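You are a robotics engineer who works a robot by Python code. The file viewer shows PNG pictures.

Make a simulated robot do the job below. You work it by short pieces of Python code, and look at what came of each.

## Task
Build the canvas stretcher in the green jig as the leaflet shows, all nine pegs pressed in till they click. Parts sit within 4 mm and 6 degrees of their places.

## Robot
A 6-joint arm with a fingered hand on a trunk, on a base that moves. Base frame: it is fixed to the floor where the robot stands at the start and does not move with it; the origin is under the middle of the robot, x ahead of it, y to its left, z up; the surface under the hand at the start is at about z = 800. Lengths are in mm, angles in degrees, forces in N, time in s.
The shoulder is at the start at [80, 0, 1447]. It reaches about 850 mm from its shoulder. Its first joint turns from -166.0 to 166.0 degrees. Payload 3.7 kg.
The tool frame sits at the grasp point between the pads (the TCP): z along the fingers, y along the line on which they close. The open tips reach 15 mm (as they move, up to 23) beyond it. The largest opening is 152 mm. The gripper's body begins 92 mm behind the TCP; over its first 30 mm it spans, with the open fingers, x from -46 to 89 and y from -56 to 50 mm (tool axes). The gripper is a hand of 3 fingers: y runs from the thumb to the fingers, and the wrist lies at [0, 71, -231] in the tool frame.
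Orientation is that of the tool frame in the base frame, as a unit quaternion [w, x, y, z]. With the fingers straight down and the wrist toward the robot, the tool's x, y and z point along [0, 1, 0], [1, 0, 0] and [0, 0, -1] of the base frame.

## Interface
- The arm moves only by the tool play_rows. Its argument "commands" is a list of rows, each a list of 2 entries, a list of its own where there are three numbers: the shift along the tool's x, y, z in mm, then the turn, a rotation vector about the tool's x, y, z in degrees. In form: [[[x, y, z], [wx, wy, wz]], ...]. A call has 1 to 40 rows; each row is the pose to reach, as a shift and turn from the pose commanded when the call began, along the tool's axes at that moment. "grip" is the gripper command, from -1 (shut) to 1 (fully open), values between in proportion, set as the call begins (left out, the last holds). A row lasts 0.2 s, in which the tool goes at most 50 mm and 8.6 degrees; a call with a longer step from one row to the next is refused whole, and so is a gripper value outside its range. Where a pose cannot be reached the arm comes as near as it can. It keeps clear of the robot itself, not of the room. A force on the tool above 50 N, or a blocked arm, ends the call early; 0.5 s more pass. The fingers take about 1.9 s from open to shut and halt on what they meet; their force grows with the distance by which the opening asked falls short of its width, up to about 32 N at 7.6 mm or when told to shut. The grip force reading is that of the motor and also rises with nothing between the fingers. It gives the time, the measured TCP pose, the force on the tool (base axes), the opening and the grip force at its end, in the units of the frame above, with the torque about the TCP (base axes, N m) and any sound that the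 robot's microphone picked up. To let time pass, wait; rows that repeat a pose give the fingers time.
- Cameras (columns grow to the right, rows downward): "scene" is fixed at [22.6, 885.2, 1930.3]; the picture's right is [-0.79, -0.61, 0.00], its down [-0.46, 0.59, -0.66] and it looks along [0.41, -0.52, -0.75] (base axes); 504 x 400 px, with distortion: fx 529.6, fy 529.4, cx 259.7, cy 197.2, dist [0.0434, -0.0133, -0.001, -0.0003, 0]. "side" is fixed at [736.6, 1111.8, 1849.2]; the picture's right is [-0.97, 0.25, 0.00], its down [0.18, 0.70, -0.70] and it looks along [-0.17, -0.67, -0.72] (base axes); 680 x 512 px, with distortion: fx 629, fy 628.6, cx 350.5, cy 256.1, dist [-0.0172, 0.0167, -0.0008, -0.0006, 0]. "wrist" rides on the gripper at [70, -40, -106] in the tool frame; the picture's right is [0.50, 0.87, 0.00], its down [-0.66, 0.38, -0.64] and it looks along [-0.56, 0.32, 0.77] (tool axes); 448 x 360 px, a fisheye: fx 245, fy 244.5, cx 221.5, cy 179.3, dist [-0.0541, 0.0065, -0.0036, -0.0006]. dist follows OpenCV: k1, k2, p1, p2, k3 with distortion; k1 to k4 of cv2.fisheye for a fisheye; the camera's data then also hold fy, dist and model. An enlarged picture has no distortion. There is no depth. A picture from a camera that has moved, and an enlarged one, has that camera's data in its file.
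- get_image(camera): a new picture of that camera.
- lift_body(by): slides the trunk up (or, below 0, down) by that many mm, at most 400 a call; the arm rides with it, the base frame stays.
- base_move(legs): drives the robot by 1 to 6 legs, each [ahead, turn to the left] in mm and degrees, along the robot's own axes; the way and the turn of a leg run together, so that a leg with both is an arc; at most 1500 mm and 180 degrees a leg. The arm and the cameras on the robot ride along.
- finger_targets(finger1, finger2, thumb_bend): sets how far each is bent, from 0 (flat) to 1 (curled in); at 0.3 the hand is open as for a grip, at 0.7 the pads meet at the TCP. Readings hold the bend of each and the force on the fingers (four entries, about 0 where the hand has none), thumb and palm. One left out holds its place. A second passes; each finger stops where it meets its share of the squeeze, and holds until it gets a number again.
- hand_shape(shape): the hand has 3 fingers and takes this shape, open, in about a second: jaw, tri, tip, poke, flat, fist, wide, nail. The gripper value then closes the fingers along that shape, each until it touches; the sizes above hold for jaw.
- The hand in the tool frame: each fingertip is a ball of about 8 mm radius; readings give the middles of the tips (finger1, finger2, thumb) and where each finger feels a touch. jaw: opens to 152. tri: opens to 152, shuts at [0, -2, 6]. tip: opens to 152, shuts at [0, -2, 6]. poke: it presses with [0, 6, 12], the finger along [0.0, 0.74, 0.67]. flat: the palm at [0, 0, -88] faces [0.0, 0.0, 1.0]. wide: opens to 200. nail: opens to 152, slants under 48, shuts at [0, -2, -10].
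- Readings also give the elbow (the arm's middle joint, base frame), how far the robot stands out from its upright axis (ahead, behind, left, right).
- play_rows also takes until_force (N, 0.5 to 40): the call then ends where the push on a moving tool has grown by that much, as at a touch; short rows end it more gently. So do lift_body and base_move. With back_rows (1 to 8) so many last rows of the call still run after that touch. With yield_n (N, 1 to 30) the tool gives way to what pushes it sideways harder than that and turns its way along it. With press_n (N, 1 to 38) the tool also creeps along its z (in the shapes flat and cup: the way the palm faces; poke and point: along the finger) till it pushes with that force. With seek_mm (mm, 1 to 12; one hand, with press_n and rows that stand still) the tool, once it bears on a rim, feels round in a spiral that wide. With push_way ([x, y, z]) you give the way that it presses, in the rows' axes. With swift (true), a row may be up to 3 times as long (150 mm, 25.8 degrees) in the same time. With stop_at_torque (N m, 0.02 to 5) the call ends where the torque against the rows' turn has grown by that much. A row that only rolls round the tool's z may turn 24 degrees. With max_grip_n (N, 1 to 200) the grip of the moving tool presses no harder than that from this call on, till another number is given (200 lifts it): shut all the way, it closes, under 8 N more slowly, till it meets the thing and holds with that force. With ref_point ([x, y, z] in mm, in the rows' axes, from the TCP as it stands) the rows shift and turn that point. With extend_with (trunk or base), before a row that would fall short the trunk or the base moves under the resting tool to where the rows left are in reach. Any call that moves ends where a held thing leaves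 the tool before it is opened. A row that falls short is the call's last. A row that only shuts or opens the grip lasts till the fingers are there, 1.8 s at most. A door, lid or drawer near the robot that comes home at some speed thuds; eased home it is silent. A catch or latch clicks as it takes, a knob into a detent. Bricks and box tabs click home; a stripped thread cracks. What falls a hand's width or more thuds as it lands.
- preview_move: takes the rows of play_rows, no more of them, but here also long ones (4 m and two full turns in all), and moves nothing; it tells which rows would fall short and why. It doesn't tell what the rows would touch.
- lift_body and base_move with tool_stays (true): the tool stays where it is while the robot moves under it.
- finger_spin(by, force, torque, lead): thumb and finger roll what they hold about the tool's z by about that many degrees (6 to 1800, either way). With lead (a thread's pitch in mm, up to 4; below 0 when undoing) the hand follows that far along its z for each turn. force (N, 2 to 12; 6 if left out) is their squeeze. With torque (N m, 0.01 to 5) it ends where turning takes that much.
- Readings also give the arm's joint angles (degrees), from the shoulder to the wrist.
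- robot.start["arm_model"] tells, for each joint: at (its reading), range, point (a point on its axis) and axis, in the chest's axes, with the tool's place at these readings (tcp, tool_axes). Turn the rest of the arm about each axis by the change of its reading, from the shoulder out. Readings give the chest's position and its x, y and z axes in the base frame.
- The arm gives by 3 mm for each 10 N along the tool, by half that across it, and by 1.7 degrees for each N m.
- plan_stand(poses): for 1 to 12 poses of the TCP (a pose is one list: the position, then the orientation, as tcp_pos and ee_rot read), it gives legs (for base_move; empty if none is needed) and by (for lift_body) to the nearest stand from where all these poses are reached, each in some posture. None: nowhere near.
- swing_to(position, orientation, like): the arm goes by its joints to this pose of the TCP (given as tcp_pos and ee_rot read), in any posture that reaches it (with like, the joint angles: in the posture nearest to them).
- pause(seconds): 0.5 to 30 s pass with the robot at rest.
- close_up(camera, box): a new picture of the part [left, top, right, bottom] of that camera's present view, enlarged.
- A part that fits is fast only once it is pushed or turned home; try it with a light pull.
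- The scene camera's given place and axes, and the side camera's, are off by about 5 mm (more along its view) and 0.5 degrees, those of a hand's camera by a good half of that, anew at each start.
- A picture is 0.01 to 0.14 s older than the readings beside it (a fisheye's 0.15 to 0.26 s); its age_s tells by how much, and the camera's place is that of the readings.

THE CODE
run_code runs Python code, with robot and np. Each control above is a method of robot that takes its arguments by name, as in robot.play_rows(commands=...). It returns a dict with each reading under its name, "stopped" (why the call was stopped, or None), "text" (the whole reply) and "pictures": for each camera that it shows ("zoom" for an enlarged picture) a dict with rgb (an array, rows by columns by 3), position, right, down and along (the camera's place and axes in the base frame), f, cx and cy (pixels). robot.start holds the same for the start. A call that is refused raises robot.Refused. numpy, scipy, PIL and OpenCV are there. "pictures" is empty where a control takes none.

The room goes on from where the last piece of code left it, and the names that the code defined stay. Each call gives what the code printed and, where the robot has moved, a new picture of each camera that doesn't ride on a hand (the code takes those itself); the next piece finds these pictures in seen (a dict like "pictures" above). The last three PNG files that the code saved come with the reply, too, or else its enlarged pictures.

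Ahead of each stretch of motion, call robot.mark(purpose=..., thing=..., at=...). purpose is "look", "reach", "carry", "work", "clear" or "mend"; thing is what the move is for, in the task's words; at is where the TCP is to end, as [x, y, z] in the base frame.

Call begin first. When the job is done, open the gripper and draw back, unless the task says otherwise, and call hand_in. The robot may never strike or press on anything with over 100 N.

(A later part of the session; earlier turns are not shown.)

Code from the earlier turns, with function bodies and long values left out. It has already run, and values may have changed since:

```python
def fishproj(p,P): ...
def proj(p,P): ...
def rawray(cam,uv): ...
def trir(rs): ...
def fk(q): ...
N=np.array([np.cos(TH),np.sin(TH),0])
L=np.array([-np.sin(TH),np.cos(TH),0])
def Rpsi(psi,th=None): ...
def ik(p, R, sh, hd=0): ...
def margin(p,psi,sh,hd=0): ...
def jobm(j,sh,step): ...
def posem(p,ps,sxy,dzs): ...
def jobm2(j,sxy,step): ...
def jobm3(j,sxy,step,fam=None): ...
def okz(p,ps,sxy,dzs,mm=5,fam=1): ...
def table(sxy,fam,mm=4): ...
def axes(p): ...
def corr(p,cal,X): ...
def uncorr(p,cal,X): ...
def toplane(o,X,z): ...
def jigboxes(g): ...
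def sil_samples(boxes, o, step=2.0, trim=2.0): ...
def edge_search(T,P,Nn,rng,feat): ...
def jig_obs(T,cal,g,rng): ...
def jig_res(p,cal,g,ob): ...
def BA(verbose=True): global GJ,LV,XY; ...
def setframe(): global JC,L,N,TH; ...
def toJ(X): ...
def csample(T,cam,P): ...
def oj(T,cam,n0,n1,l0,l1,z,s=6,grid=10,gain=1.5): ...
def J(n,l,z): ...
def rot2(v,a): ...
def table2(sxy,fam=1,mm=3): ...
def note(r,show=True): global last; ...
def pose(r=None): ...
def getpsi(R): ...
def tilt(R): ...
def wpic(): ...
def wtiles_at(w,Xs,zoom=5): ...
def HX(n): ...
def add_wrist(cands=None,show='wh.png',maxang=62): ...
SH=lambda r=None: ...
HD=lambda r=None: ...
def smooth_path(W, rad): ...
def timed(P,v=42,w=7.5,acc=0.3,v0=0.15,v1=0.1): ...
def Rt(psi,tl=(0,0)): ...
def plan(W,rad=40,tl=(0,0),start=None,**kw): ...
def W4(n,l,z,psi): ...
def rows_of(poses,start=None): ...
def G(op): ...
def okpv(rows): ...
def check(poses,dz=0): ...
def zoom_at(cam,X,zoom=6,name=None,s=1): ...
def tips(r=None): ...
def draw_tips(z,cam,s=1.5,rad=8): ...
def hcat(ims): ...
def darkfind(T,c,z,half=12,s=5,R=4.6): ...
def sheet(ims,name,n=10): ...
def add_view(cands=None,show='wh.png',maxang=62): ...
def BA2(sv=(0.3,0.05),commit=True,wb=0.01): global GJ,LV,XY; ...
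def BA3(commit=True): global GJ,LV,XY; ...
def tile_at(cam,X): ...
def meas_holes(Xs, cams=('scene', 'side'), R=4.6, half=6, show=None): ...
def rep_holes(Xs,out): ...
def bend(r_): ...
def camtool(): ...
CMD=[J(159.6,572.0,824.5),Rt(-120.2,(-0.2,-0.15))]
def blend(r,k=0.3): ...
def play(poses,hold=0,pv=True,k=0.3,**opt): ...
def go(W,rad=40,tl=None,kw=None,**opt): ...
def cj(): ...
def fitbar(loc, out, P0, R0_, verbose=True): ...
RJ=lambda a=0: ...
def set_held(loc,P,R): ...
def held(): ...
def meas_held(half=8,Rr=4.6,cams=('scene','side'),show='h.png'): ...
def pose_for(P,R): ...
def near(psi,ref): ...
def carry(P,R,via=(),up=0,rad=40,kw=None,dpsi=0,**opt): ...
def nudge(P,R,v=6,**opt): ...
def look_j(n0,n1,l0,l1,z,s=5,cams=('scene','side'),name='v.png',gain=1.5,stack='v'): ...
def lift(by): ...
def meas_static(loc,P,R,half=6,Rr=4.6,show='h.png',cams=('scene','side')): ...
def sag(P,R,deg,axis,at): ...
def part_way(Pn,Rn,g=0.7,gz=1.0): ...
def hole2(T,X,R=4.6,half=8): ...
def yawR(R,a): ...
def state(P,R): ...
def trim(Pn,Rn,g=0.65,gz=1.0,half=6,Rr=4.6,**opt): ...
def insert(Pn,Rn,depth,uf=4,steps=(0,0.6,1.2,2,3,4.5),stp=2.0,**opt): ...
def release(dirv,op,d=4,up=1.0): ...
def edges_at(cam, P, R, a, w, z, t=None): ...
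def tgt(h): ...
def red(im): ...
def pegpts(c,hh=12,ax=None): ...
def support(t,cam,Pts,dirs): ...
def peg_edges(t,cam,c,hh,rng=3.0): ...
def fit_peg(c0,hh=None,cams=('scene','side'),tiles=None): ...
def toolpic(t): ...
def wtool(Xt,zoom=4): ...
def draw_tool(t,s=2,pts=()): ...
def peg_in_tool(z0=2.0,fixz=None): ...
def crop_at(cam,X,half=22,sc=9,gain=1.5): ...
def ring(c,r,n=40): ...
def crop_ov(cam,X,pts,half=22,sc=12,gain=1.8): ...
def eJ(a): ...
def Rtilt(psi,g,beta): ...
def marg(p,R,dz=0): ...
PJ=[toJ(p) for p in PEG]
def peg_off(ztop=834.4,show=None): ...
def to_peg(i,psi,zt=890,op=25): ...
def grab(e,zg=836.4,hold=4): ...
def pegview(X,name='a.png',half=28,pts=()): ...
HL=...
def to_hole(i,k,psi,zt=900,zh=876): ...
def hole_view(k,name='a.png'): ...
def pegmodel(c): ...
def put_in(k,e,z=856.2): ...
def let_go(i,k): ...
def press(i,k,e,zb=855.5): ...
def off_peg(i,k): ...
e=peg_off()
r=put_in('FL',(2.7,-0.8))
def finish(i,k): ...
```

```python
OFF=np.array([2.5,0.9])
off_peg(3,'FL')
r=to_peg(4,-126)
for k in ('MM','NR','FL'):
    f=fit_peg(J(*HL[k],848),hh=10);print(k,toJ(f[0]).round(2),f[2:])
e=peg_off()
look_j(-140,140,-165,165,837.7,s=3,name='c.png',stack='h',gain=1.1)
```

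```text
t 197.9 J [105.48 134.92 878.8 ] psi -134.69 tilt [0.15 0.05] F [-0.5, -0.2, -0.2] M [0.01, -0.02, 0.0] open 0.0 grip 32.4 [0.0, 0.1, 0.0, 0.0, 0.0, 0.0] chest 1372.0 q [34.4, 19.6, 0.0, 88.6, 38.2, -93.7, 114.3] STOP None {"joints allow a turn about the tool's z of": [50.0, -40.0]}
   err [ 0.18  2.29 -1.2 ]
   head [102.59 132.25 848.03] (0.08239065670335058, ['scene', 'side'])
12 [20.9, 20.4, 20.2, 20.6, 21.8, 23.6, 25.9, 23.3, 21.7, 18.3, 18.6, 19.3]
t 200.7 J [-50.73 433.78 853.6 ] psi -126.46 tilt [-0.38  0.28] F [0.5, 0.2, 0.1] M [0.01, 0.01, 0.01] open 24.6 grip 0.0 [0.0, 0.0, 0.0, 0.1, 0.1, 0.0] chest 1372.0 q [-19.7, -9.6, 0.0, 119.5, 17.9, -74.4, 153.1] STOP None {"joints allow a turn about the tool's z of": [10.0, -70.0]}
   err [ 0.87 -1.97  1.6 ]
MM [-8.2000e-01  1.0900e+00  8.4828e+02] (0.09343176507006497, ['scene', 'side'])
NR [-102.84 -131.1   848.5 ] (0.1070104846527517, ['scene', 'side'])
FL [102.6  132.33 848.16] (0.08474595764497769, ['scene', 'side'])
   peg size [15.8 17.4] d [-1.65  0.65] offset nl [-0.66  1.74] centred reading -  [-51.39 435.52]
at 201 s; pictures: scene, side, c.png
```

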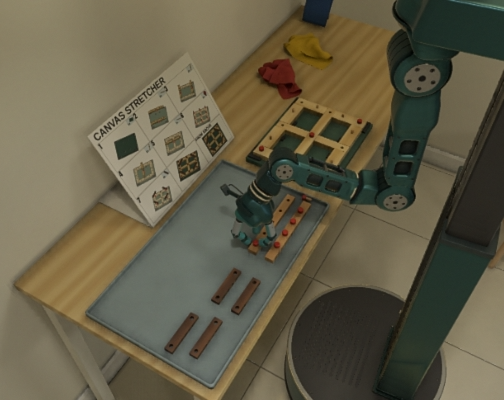

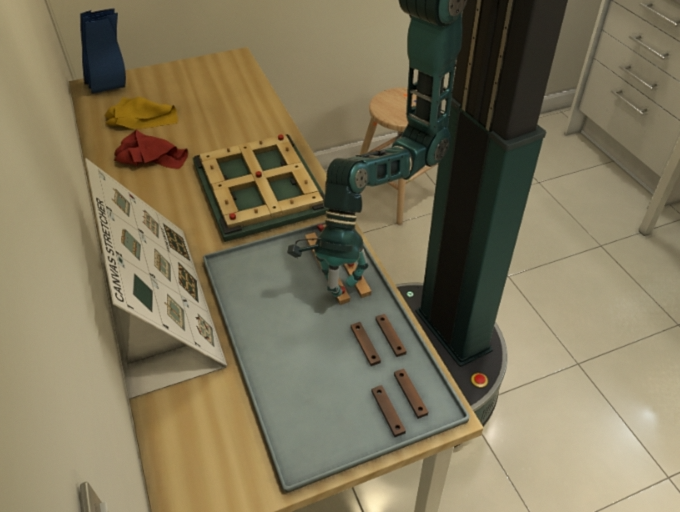

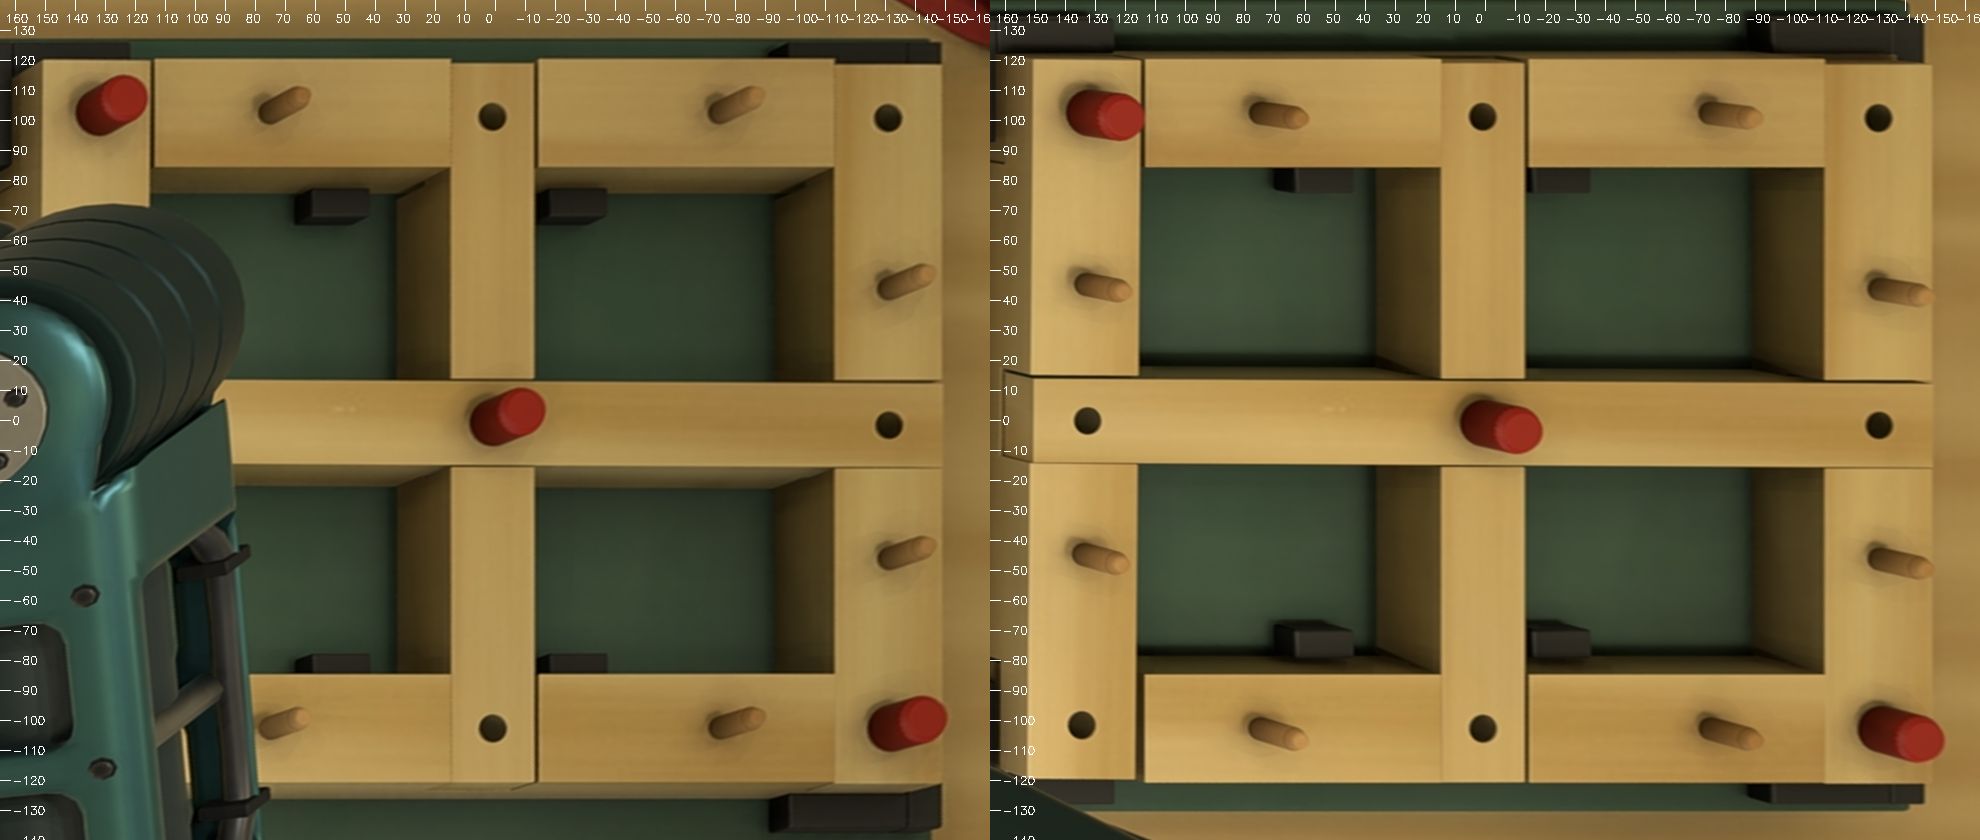

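```python
def remeasure(keys,cams=('scene','side')):
    Xs=[J(*HL[k],837.7) for k in keys];out=meas_holes(Xs,cams=cams)
    for k,X,d in zip(keys,Xs,out):
        ps={cam:toJ(o+dd*(X[2]-o[2])/dd[2])[:2] for cam,(o,dd) in d.items()}
        ps={c:p for c,p in ps.items() if np.linalg.norm(p-HL[k])<3.5}
        print(k,HL[k],{c:p.round(2).tolist() for c,p in ps.items()})
        if ps: HL[k]=tuple(np.mean(list(ps.values()),0).round(2).tolist())
remeasure(['FM','FR','MR','NM']);remeasure(['ML','NL'],('side',))
r=grab(e*0.8)
if r and min(r['finger forces'][i] for i in (0,1,4))>2.5:
    r=to_hole(4,'FM',-140)
    t=hole_view('FM')
else: pegview(J(*PJ[4][:2],832))
```

```text
FM (100.8, 1.2) {'scene': [101.19, 1.14], 'side': [101.28, 0.83]}
FR (100.65, -130.75) {'scene': [100.81, -131.0], 'side': [100.77, -130.97]}
MR (-1.85, -131.15) {'scene': [-1.59, -131.01], 'side': [-1.65, -131.33]}
NM (-103.1, 1.3) {'scene': [-102.77, 0.93], 'side': [-102.69, 0.89]}
ML (-1.7, 132.85) {'side': [-0.11, 132.68]}
NL (-103.2, 134.05) {'side': [-101.57, 134.72]}
t 201.5 J [-51.23 437.48 836.8 ] psi -126.46 tilt [-0.28  0.24] F [-1.0, -0.3, -0.2] M [0.0, 0.01, 0.0] open 24.6 grip 0.1 [0.0, 0.1, 0.0, 0.0, 0.1, 0.0] chest 1371.3 q [-20.6, -10.0, 0.0, 116.0, 17.8, -70.4, 152.6] STOP None {"joints allow a turn about the tool's z of": [10.0, -70.0]}
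   err [0.63 0.93 0.96]
   peg size [15.6 17.7] d [1.97 1.28] offset nl [-1.89 -1.77] centred reading -  [-53.12 435.71]
CHECK
at 201 s; pictures: scene, side, a.png
```

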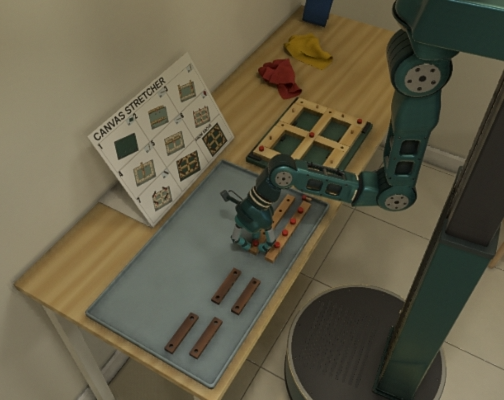

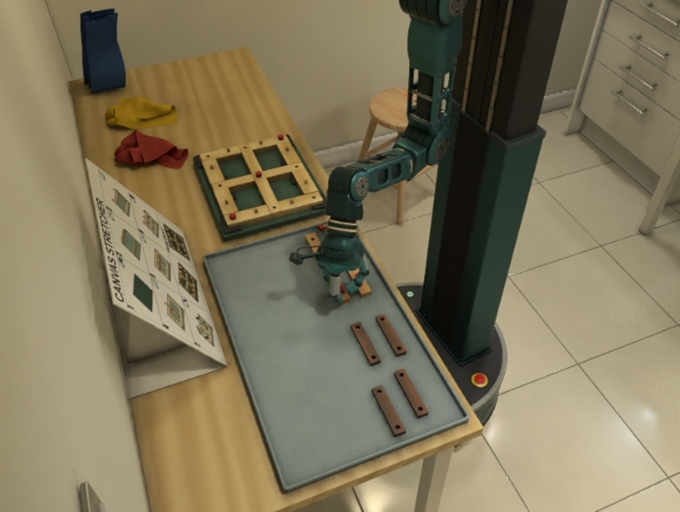

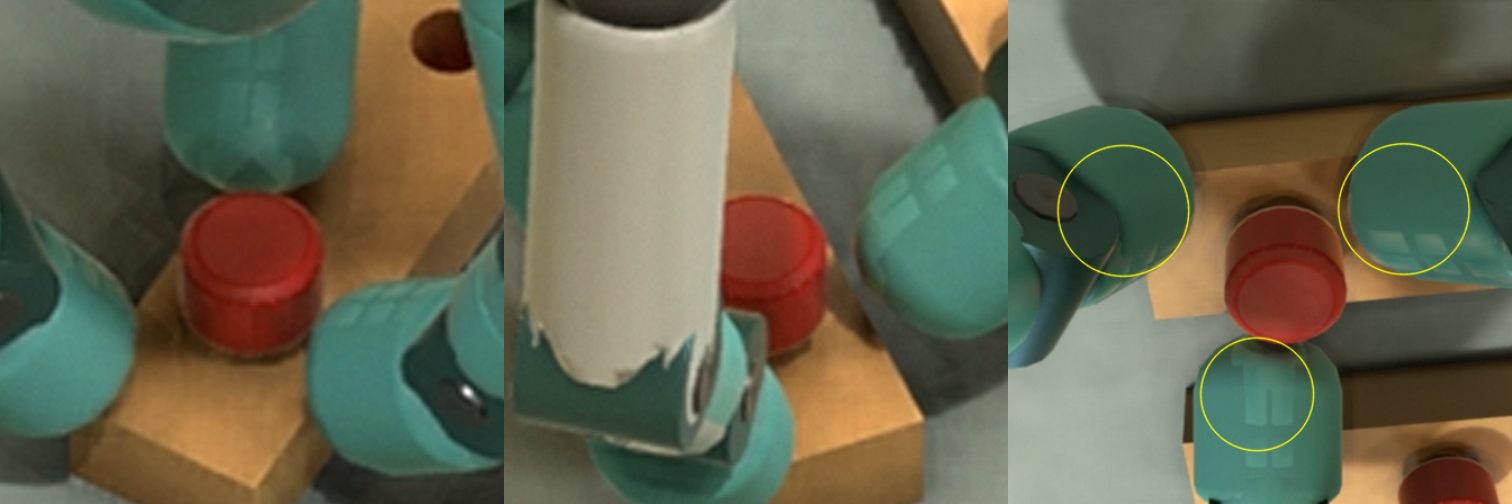

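```python
def shut_on(e2):
    p=CMD[0]+0.7*(e2[0]*N+e2[1]*L)*(np.linalg.norm(e2)>1.0)
    r=play([(p,CMD[1].copy())],hold=5,grip=-1,max_grip_n=5);print(r['fingertips'],r.get('touch'));return r
def grab(e,zg=836.4):
    c=cj();dz=0.5*(CMD[0][2]-pose()[0][2])
    r=go([W4(c[0]+e[0],c[1]+e[1],zg+dz,c[3])],kw=dict(v=40))
    e2=peg_off()
    if r['contact_force'][2]>2.5 or np.linalg.norm(e2)>3: print('CHECK');return None
    return shut_on(e2)
r=shut_on(np.array([-1.89,-1.77]))
if r and min(r['finger forces'][i] for i in (0,1,4))>2.5 and np.linalg.norm(r['contact_force'])<3:
    r=to_hole(4,'FM',-140)
    t=hole_view('FM')
else: pegview(J(*PJ[4][:2],832))
```

```text
t 202.8 J [-51.64 437.44 835.8 ] psi -126.46 tilt [-0.28  0.24] F [0.0, -0.4, -1.2] M [0.0, 0.01, 0.0] open 12.7 grip 3.8 [2.6, 3.6, 0.0, 0.0, 2.7, 0.0] chest 1371.3 q [-20.5, -10.1, 0.0, 116.0, 17.9, -70.3, 152.5] STOP None {'mean force': [-0.44, 0.01, 0.52], 'touch': [[7.8, 3.9, 6.1], [-6.4, 3.6, 7.3], [0.9, -7.5, 6.0]], "joints allow a turn about the tool's z of": [10.0, -70.0]}
   err [ 1.36  1.85 -0.33]
[[13.9, 7.8, 6.2], [-12.0, 7.0, 6.0], [-0.3, -14.5, 6.1]] [[7.8, 3.9, 6.1], [-6.4, 3.6, 7.3], [0.9, -7.5, 6.0]]
16 [19.1, 17.5, 18.5, 18.8, 19.9, 21.0, 18.2, 16.0, 14.4, 13.6, 13.6, 14.4, 16.0, 18.2, 21.5, 23.1]
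t 206.5 J [104.46   3.22 873.5 ] psi -139.80 tilt [0.37 0.19] F [0.2, 1.3, 0.9] M [0.04, 0.01, 0.01] open 12.2 grip 3.3 [2.9, 3.1, 0.1, 0.0, 3.0, 0.0] chest 1371.3 q [48.3, 32.7, 0.0, 65.2, 39.7, -91.3, 101.2] STOP None {'touch': [[7.4, 3.5, 6.5], [-6.0, 3.5, 5.9], [-0.3, -7.1, 6.5]], "joints allow a turn about the tool's z of": [60.0, -60.0]}
   err [ 2.03  1.74 -2.5 ]
[[7.4, 3.5, 6.5], [-6.0, 3.5, 5.9], [-0.3, -7.1, 6.5]]
at 206 s; pictures: scene, side, a.png
```

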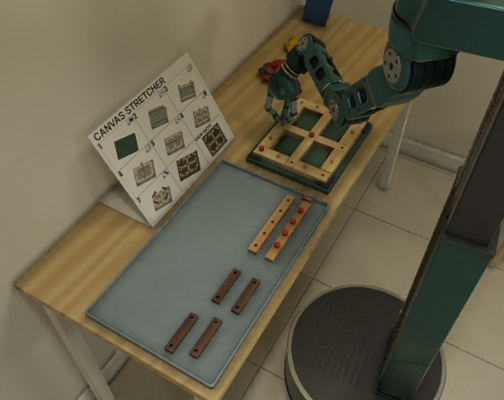

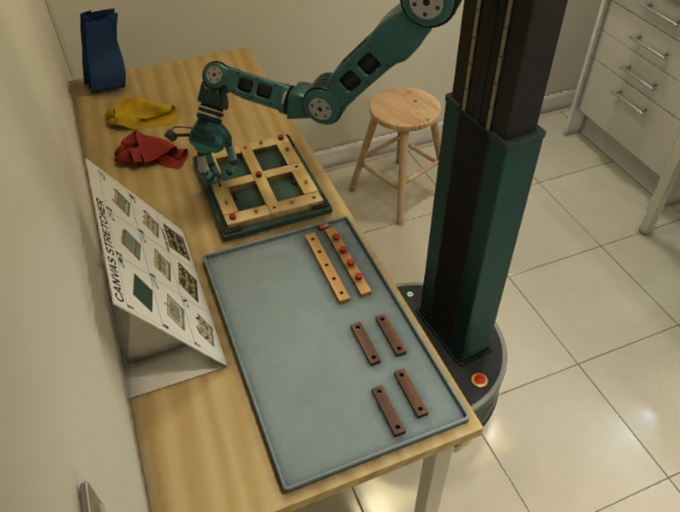

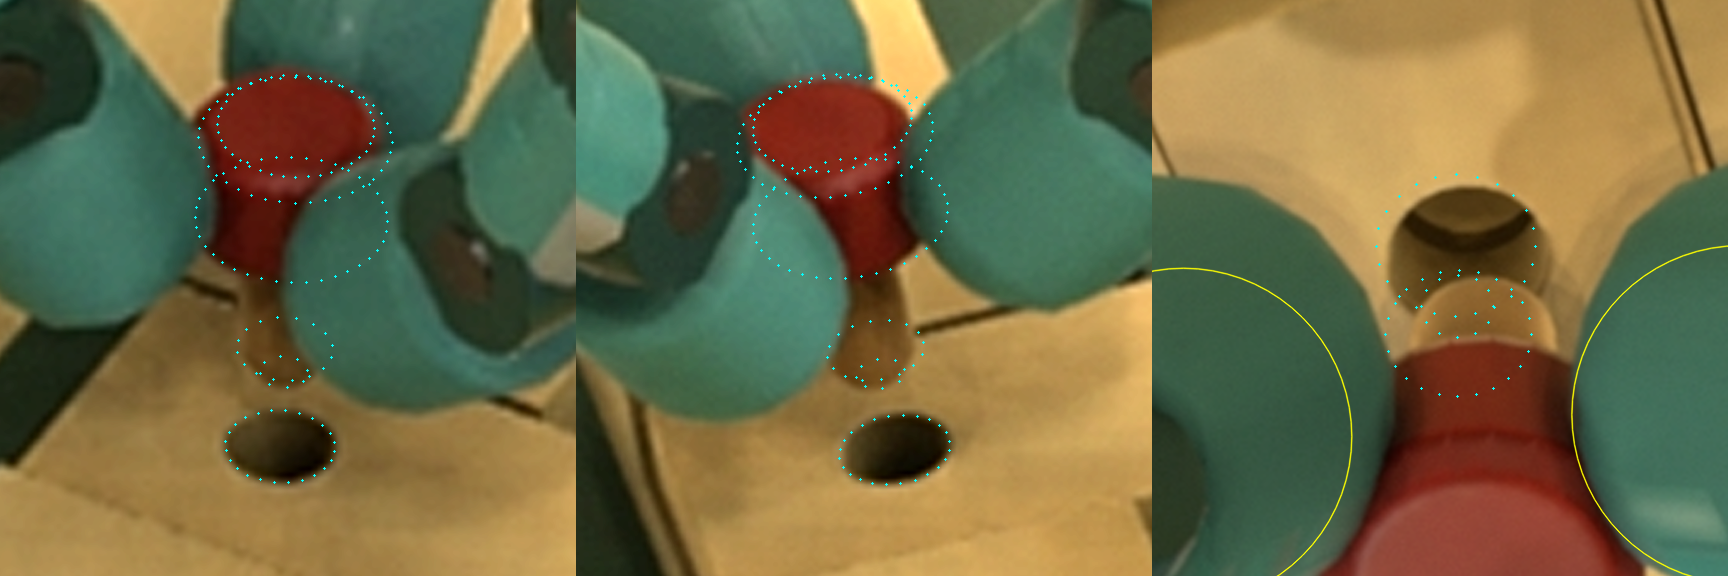

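```python
def in_ok(r): return r['tcp_pos'][2]<860 and np.linalg.norm(r['contact_force'][:2])<4
r=put_in('FM',(-0.4,0.1))
if in_ok(r): finish(4,'FM')
```

```text
t 208.0 J [102.76   2.55 859.  ] psi -139.80 tilt [-0.01 -0.26] F [-0.7, 1.0, 4.3] M [0.02, 0.02, 0.02] open 12.8 grip 5.1 [4.0, 4.4, 0.0, 0.0, 4.3, 0.0] chest 1371.3 q [48.2, 32.3, 0.0, 62.6, 39.6, -88.7, 99.2] STOP None {'touch': [[8.0, 3.4, 5.9], [-6.4, 3.8, 6.6], [-0.6, -6.1, 5.6]], "joints allow a turn about the tool's z of": [60.0, -50.0]}
   err [0.12 0.45 1.92]
[[8.0, 3.4, 5.9], [-6.4, 3.8, 6.6], [-0.6, -6.1, 5.6]]
t 209.9 J [104.17   2.55 877.4 ] psi -139.80 tilt [-0.06 -0.1 ] F [0.4, -0.5, -0.3] M [-0.01, 0.0, 0.01] open 23.5 grip 0.1 [0.1, 0.0, 0.0, 0.0, 0.0, 0.0] chest 1371.3 q [48.3, 32.3, 0.0, 66.6, 39.6, -91.9, 101.7] STOP None {"joints allow a turn about the tool's z of": [60.0, -60.0]}
   err [ 1.53  0.45 -0.1 ]
   head [1.0241e+02 6.0000e-01 8.5852e+02] (0.12912194334756158, ['scene', 'side'])
   peg size [16.1 18.1] d [0.45 0.64] offset nl [-0.94 -0.13] centred reading -  [103.23   2.42]
t 213.2 J [102.93   2.32 862.9 ] psi -139.95 tilt [-0.07 -0.36] F [-3.1, -0.1, 13.1] M [-0.02, 0.02, -0.01] open 0.0 grip 5.2 [23.2, 0.0, 0.0, 0.0, 0.0, 0.0] chest 1370.5 q [48.4, 32.3, 0.0, 63.2, 39.7, -89.2, 99.5] STOP None {'touch': [[1.6, 2.2, 9.9], None, None], "joints allow a turn about the tool's z of": [60.0, -50.0], 'heard': 'snap'}
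   err [0.94 0.31 7.4 ]
at 213 s; pictures: scene, side, a.png
```

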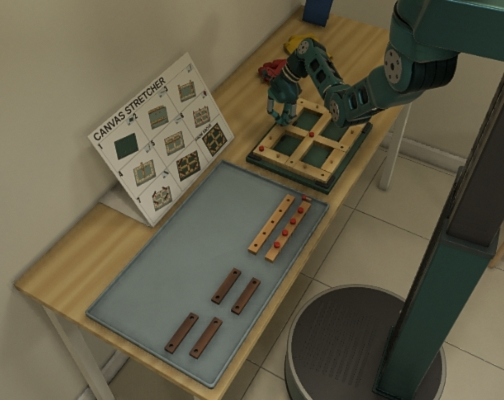

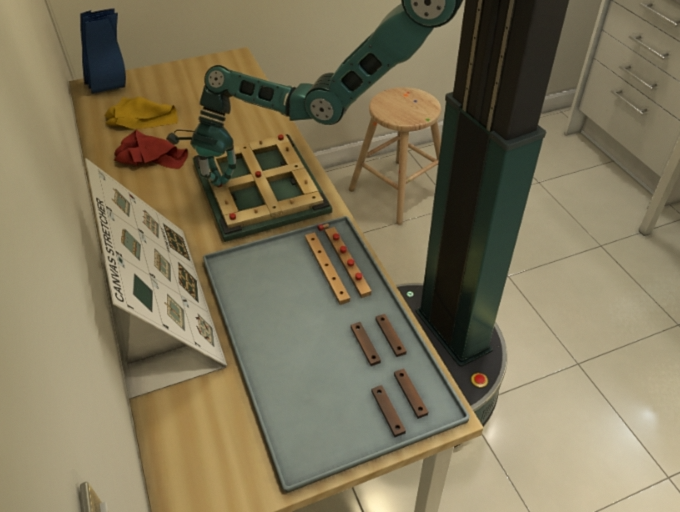

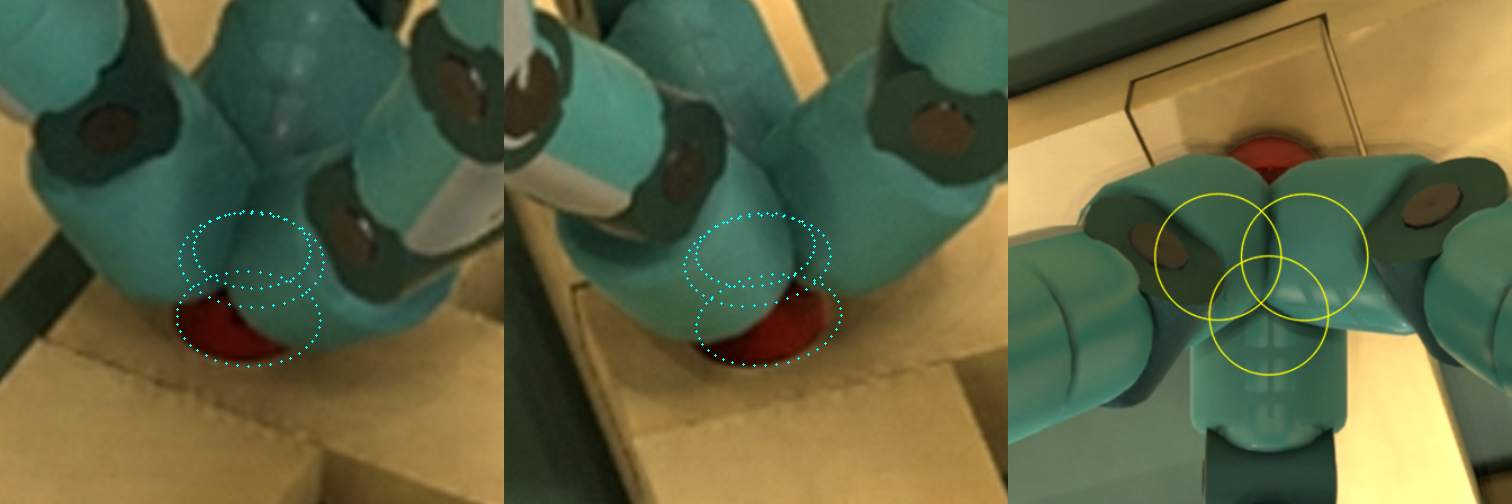

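```python
off_peg(4,'FM')
r=to_peg(5,-145)
f=fit_peg(J(*HL['FM'],848),hh=10);print(toJ(f[0]).round(2),f[2:])
e=peg_off(show='b.png')
remeasure(['FR','MR','NM']);remeasure(['ML','NL'],('side',))
```

```text
t 214.3 J [101.67   1.28 880.2 ] psi -139.80 tilt [ 0.36 -0.07] F [0.3, -0.6, 0.5] M [0.04, -0.03, -0.04] open 0.0 grip 13.3 [0.1, 0.0, 0.0, 0.1, 0.0, 0.0] chest 1371.2 q [48.6, 32.1, 0.0, 67.8, 39.9, -92.9, 102.2] STOP None {"joints allow a turn about the tool's z of": [60.0, -70.0]}
   err [-0.31 -0.72  0.2 ]
   head [1.0242e+02 1.2000e-01 8.4809e+02] (0.12881049440832545, ['scene', 'side'])
12 [21.1, 19.2, 17.1, 15.6, 15.1, 15.4, 16.7, 18.1, 12.9, 11.3, 14.6, 16.5]
would fall short: row 10, 11, 12 (row 10: the arm would meet the robot's body; short by 12.0 mm and 0.0 degrees; no clear posture reaches the last pose from here; it does with the base -100.0 mm ahead and 0.0 to the left; it does with the tool turned by [-10.0, 11.0, 0.0] degrees about the base axes; with extend_with the robot looks for a place from which the rows are in reach)
fingertips at the last pose, as now bent (base frame): [[504.0, 72.0, 846.0], [496.0, 81.0, 845.0], [508.0, 83.0, 846.0]]
[21.1, 19.2, 17.1, 15.6, 15.1, 15.4, 16.7, 18.1, 12.9, 11.3, 14.6, 16.5]
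Traceback (most recent call last):
  File "code126", line 2, in <module>
    r=to_peg(5,-145)
  File "code112", line 21, in to_peg
    return go(W,rad=30,tl=(0,0),grip=G(op))
  File "code34", line 15, in go
    return play(poses,**opt)
  File "code34", line 7, in play
    if pv and not okpv(rows): print(check(poses));raise RuntimeError('preview')
                                                  ^^^^^^^^^^^^^^^^^^^^^^^^^^^^^
RuntimeError: preview
at 214 s; pictures: scene, side, 1298_zoom.png, 1299_zoom.png
```

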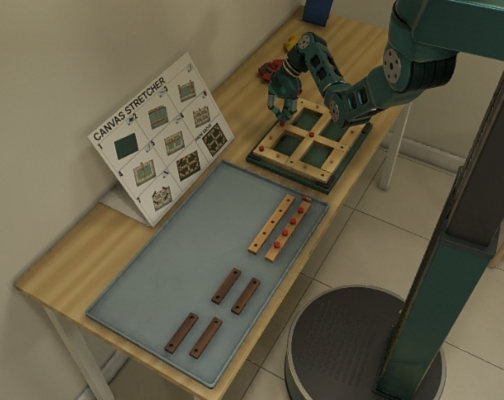

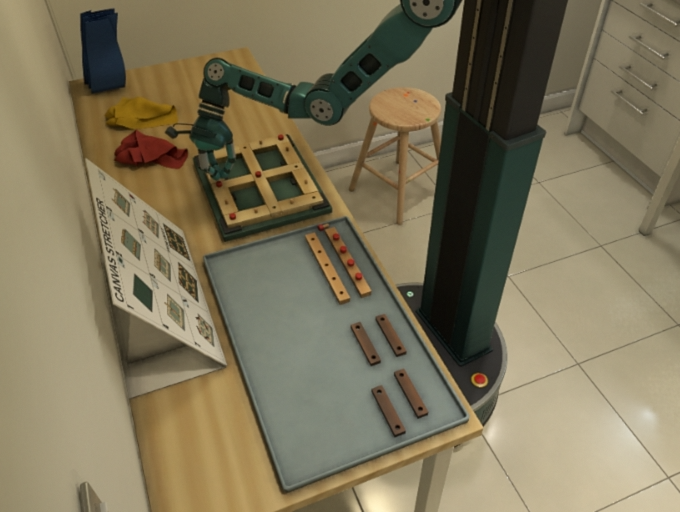

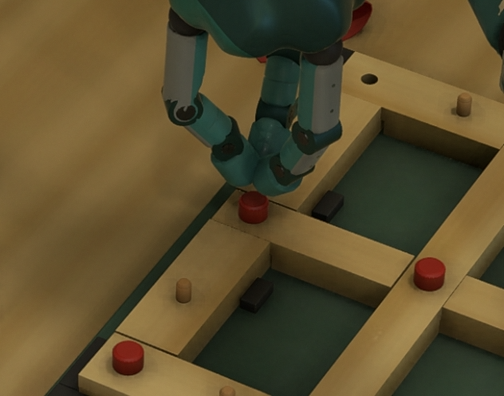

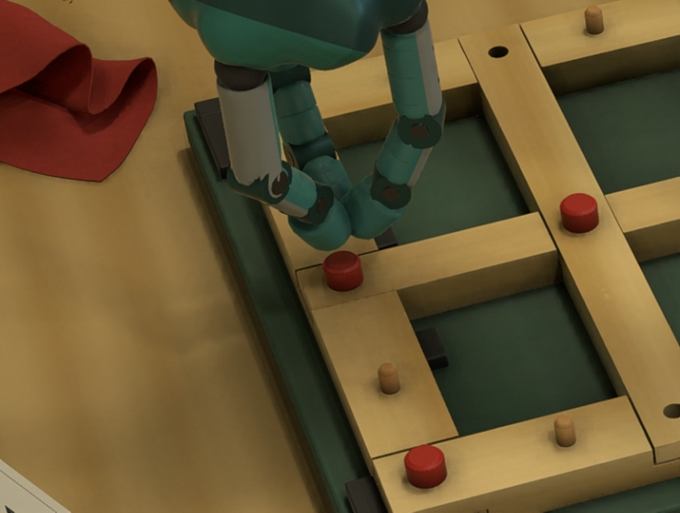

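```python
def pv_pose(P):
    t=robot.preview_move(commands=rows_of(P,tuple(CMD)))['text'];return 'would fall short: row' not in t,t
for i in (5,6,7,8):
    q=PJ[i][:2]+OFF;o=[]
    for psi in (-140,-130,-120,-110,-100,-90,-80):
        P=[(J(0,150,900),Rt(-130)),(J(q[0],q[1],900),Rt(psi)),(J(q[0],q[1],835),Rt(psi))]
        ok,t=pv_pose(P);o.append('%d:%s(%d)'%(psi,'ok' if ok else 'X',min(check(P[1:]))))
    print(i,o)
o=[]
for psi in (-200,-190,-180,-170,-160,-150):
    P=[(J(0,150,900),Rt(-150)),(J(-87,219,900),Rt(psi)),(J(-87,219,835),Rt(psi))]
    ok,t=pv_pose(P);o.append('%d:%s(%d)'%(psi,'ok' if ok else 'X',min(check(P[1:]))))
print('fallen',o)
```

```text
5 ['-140:X(7)', '-130:X(9)', '-120:ok(9)', '-110:ok(3)', '-100:X(-3)', '-90:X(-9)', '-80:X(-14)']
6 ['-140:X(7)', '-130:X(8)', '-120:X(9)', '-110:ok(10)', '-100:ok(5)', '-90:X(-1)', '-80:X(-7)']
7 ['-140:X(7)', '-130:X(8)', '-120:ok(9)', '-110:ok(11)', '-100:ok(12)', '-90:ok(6)', '-80:ok(0)']
8 ['-140:ok(-1)', '-130:ok(10)', '-120:ok(11)', '-110:ok(12)', '-100:ok(14)', '-90:ok(13)', '-80:ok(6)']
fallen ['-200:X(0)', '-190:X(-1)', '-180:X(8)', '-170:X(8)', '-160:ok(9)', '-150:ok(11)']
at 214 s; pictures: scene, side
```

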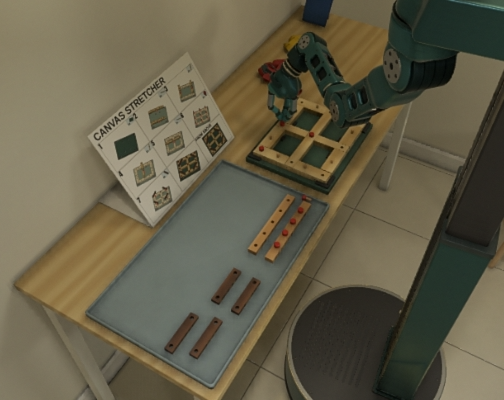

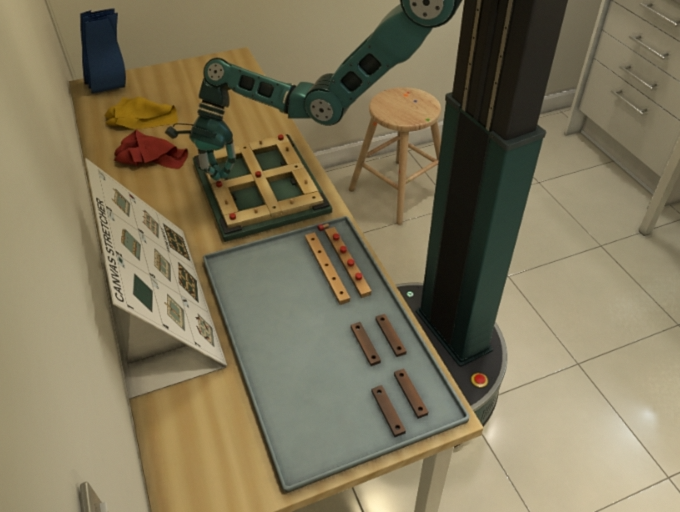

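```python
r=to_peg(8,-112)
f=fit_peg(J(*HL['FM'],848),hh=10);print(toJ(f[0]).round(2),f[2:])
e=peg_off(show='b.png')
remeasure(['FR','MR','NM']);remeasure(['ML','NL'],('side',))
```

```text
15 [20.9, 18.5, 15.7, 13.3, 11.8, 11.0, 11.2, 12.2, 14.2, 17.1, 16.4, 14.8, 15.8, 19.5, 21.3]
t 217.8 J [-100.99  414.16  851.4 ] psi -112.22 tilt [-0.06 -0.22] F [0.5, 0.2, -0.2] M [-0.02, 0.01, 0.0] open 24.0 grip 0.2 [0.1, 0.0, 0.0, 0.0, 0.1, 0.1] chest 1371.2 q [-16.2, -17.6, 0.0, 125.5, 27.8, -78.8, 136.2] STOP None {"joints allow a turn about the tool's z of": [20.0, -50.0]}
   err [ 0.72  0.78 -0.6 ]
[1.0244e+02 8.0000e-02 8.4809e+02] (0.11482110605642656, ['scene', 'side'])
   peg size [15.8 17.4] d [-0.18  0.19] offset nl [-0.26  0.14] centred reading -  [-101.25  414.31]
FR (100.79, -130.99) {'scene': [100.81, -131.07], 'side': [100.75, -130.99]}
MR (-1.62, -131.17) {'scene': [-0.95, -131.27], 'side': [-0.98, -131.57]}
NM (-102.73, 0.91) {'scene': [-101.95, 0.28], 'side': [-101.93, 0.29]}
ML (-0.11, 132.68) {'side': [0.12, 132.45]}
NL (-101.57, 134.72) {'side': [-101.45, 134.64]}
at 218 s; pictures: scene, side, b.png
```

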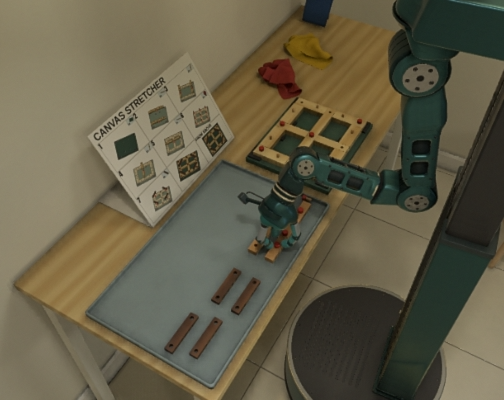

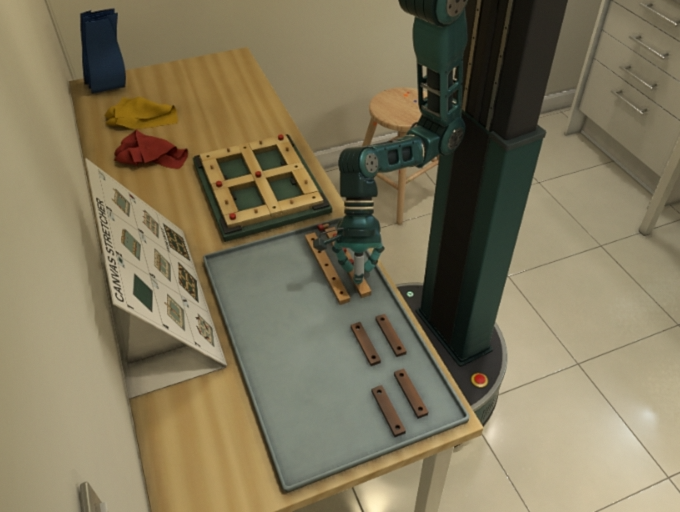

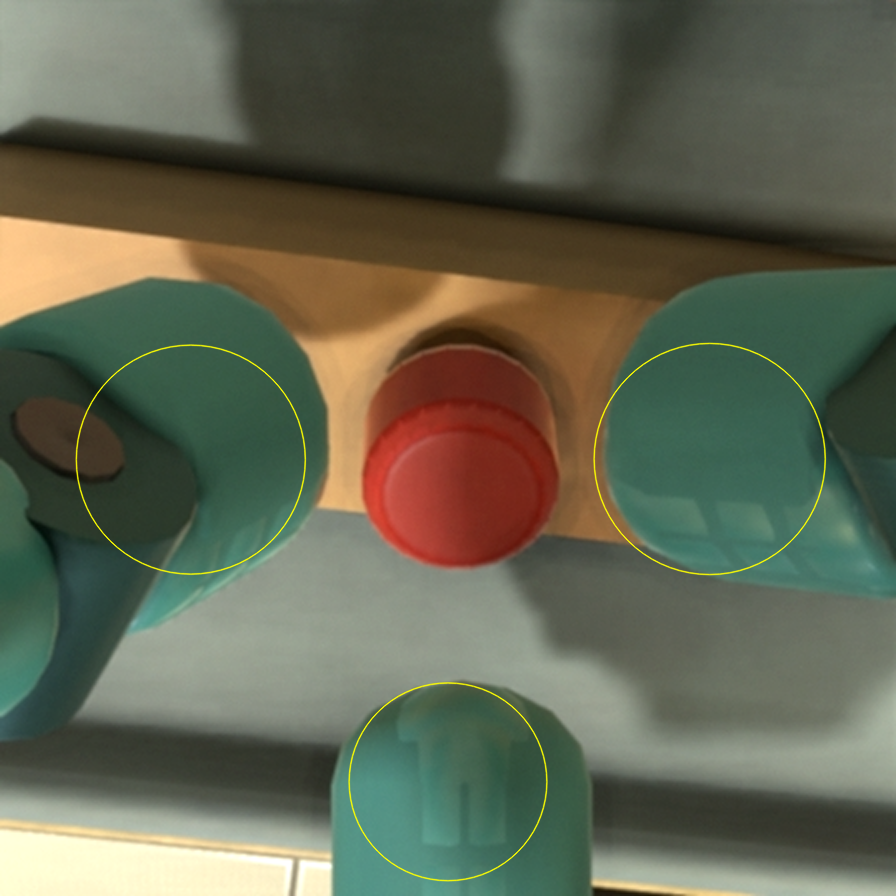

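```python
def gripped(r): return r and min(r['finger forces'][i] for i in (0,1,4))>2.0 and np.linalg.norm(r['contact_force'])<3.5
print([ (psi,check([(J(102,-130,z),Rt(psi)) for z in (900,876,855)])) for psi in (-180,-190,-200,-210)])
r=grab(e*0.5)
if gripped(r):
    r=to_hole(8,'FR',-198)
    t=hole_view('FR')
else: pegview(J(*PJ[8][:2],832))
```

```text
[(-180, [14.4, 9.2, 4.4]), (-190, [18.4, 13.1, 8.2]), (-200, [21.5, 16.2, 11.2]), (-210, [11.6, 13.0, 13.3])]
t 218.6 J [-101.3   412.59  835.9 ] psi -112.22 tilt [-0.06 -0.22] F [0.2, 0.1, 0.6] M [-0.01, -0.02, 0.02] open 24.1 grip 0.0 [0.8, 0.0, 0.0, 0.1, 0.0, 0.0] chest 1371.2 q [-16.1, -18.2, 0.0, 122.4, 28.3, -75.5, 134.3] STOP None {'touch': [[14.3, 11.5, 15.9], None, None], "joints allow a turn about the tool's z of": [20.0, -60.0]}
   err [ 0.32 -1.1  -0.71]
   peg size [15.6 17.2] d [-0.9  -1.58] offset nl [1.92 1.17] centred reading -  [-99.39 413.76]
t 219.9 J [-99.82 414.61 834.7 ] psi -112.33 tilt [ 0.11 -0.03] F [-1.8, -0.6, 1.4] M [-0.01, 0.0, 0.02] open 11.6 grip 5.3 [4.2, 5.2, 0.0, 0.0, 4.9, 0.0] chest 1370.5 q [-16.1, -17.9, 0.0, 122.1, 28.3, -75.5, 134.5] STOP None {'mean force': [-1.2, -0.69, 2.13], 'touch': [[5.9, 4.9, 5.8], [-8.9, 7.8, 11.1], [0.0, -8.8, 8.4]], "joints allow a turn about the tool's z of": [20.0, -60.0]}
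   err [ 0.37  0.43 -1.7 ]
[[11.2, 7.0, 5.7], [-14.1, 8.6, 6.9], [0.4, -13.4, 6.3]] [[5.9, 4.9, 5.8], [-8.9, 7.8, 11.1], [0.0, -8.8, 8.4]]
18 [22.2, 17.4, 12.3, 12.3, 13.5, 15.6, 18.1, 18.1, 19.1, 20.9, 23.5, 26.9, 31.0, 31.9, 29.5, 27.5, 18.7, 16.0]
t 224.2 J [ 102.36 -129.03  876.8 ] psi 162.16 tilt [ 0.16 -0.04] F [-0.3, 0.4, 0.6] M [-0.01, 0.01, 0.03] open 12.6 grip 2.8 [3.0, 3.5, 0.1, 0.0, 2.9, 0.1] chest 1370.5 q [54.7, 40.9, 0.0, 50.5, 22.9, -57.9, 142.9] STOP None {'touch': [[5.5, 3.9, 6.1], [-7.0, 4.0, 6.9], [-0.1, -8.3, 6.1]], "joints allow a turn about the tool's z of": [20.0, -30.0]}
   err [0.38 1.5  0.8 ]
[[5.5, 3.9, 6.1], [-7.0, 4.0, 6.9], [-0.1, -8.3, 6.1]]
at 224 s; pictures: scene, side, a.png
```

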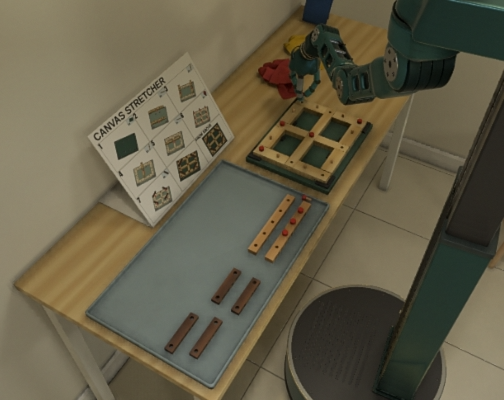

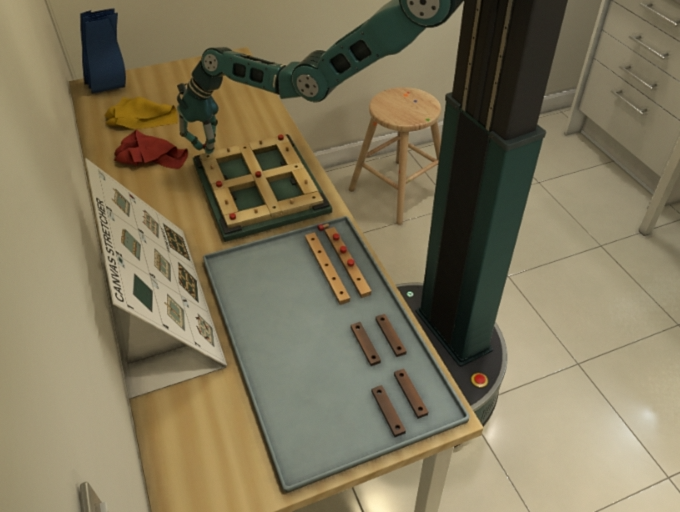

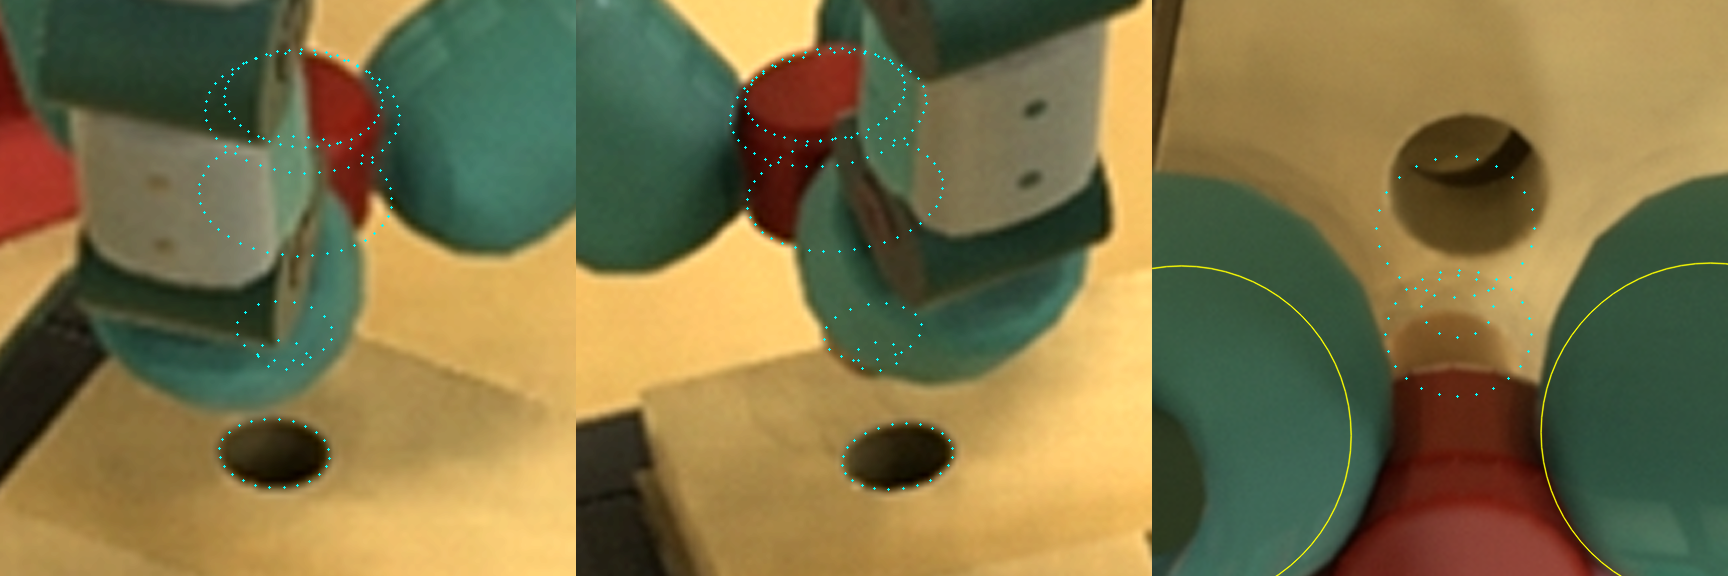

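```python
r=put_in('FR',(0.1,-3.3),z=855.5)
```

```text
t 225.9 J [ 103.09 -133.27  857.2 ] psi 162.16 tilt [ 0.12 -0.19] F [-0.3, 0.5, 4.3] M [0.04, 0.03, 0.02] open 13.2 grip 5.1 [4.2, 5.5, 0.1, 0.1, 4.4, 0.0] chest 1370.7 q [55.0, 42.8, 0.0, 42.4, 24.9, -52.2, 139.5] STOP None {'touch': [[6.0, 4.5, 5.1], [-6.8, 3.5, 5.9], [0.6, -8.0, 5.4]], "joints allow a turn about the tool's z of": [20.0, -20.0]}
   err [0.9  0.11 1.98]
[[6.0, 4.5, 5.1], [-6.8, 3.5, 5.9], [0.6, -8.0, 5.4]]
at 226 s; pictures: scene, side, a.png
```

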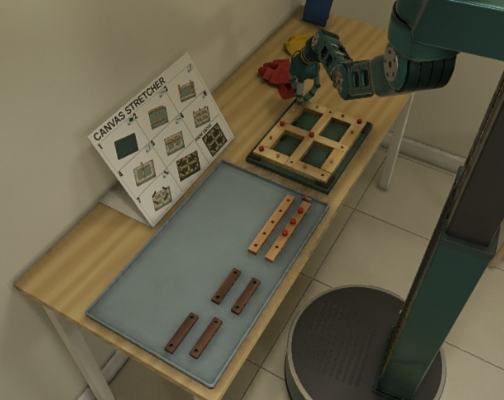

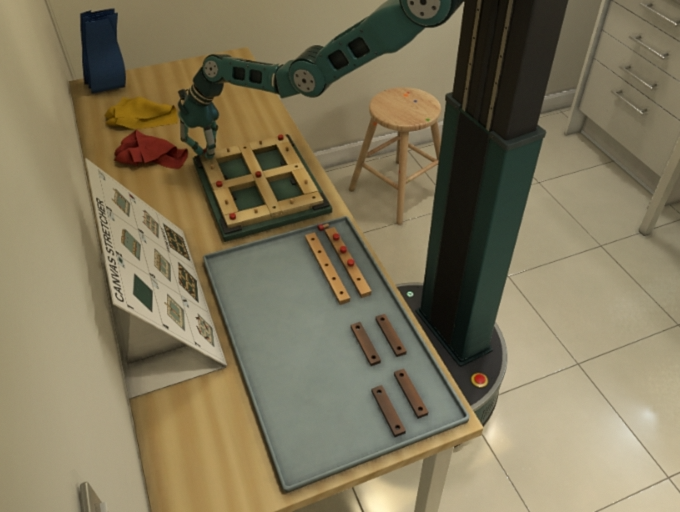

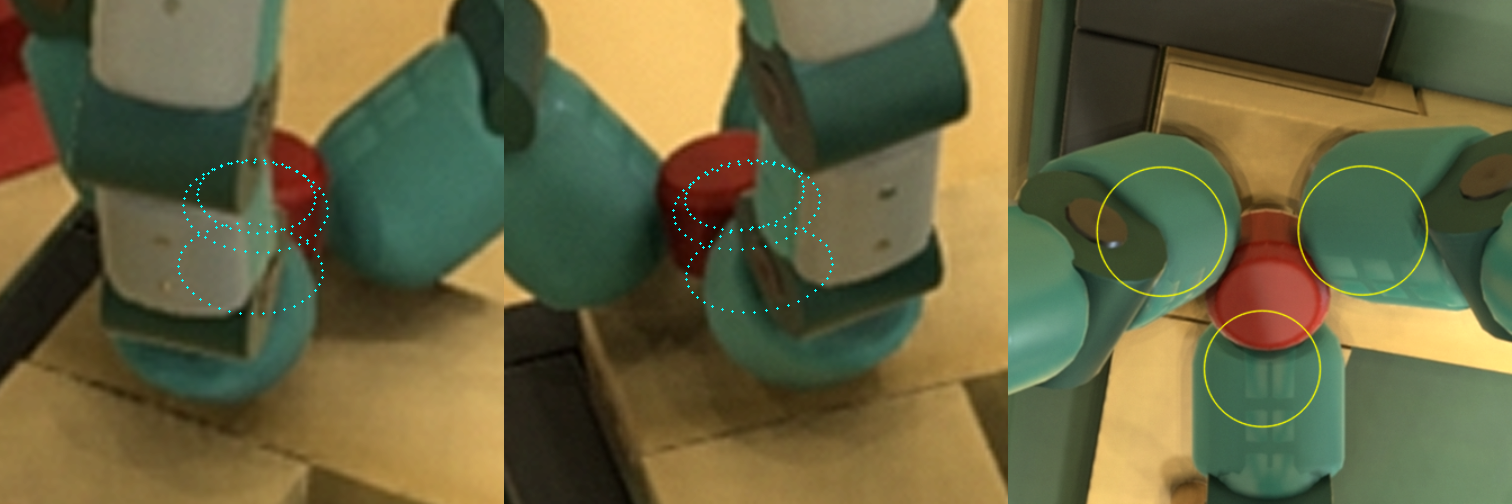

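```python
def finish(i,k,hmax=859.5):
    e,ht=let_go(i,k);h=HL[k]
    if np.linalg.norm(e)<3.5 and ht<hmax:
        r=press(i,k,e*0.7)
    pegview(J(h[0],h[1],848),pts=np.vstack([pegmodel(J(h[0],h[1],848.3))[:120]]))
finish(8,'FR')
```

```text
t 228.3 J [ 103.96 -131.37  877.1 ] psi 162.16 tilt [ 0.22 -0.13] F [0.0, -0.3, -0.7] M [-0.04, 0.0, 0.01] open 22.4 grip 0.0 [0.0, 0.0, 0.0, 0.0, 0.0, 0.1] chest 1371.0 q [54.7, 41.3, 0.0, 49.7, 23.0, -57.4, 142.7] STOP None {"joints allow a turn about the tool's z of": [20.0, -30.0]}
   err [ 1.76  2.01 -0.4 ]
Traceback (most recent call last):
  File "code131", line 6, in <module>
    finish(8,'FR')
    ~~~~~~^^^^^^^^
  File "code131", line 2, in finish
    e,ht=let_go(i,k);h=HL[k]
         ~~~~~~^^^^^
  File "code117", line 6, in let_go
    f=fit_peg(J(h[0],h[1],856.5),hh=10);print('   head',toJ(f[0]).round(2),f[2:]);ht=toJ(f[0])[2]
                                                            ~^^^
TypeError: 'NoneType' object is not subscriptable
at 228 s; pictures: scene, side, 1374_zoom.png, 1375_zoom.png
```

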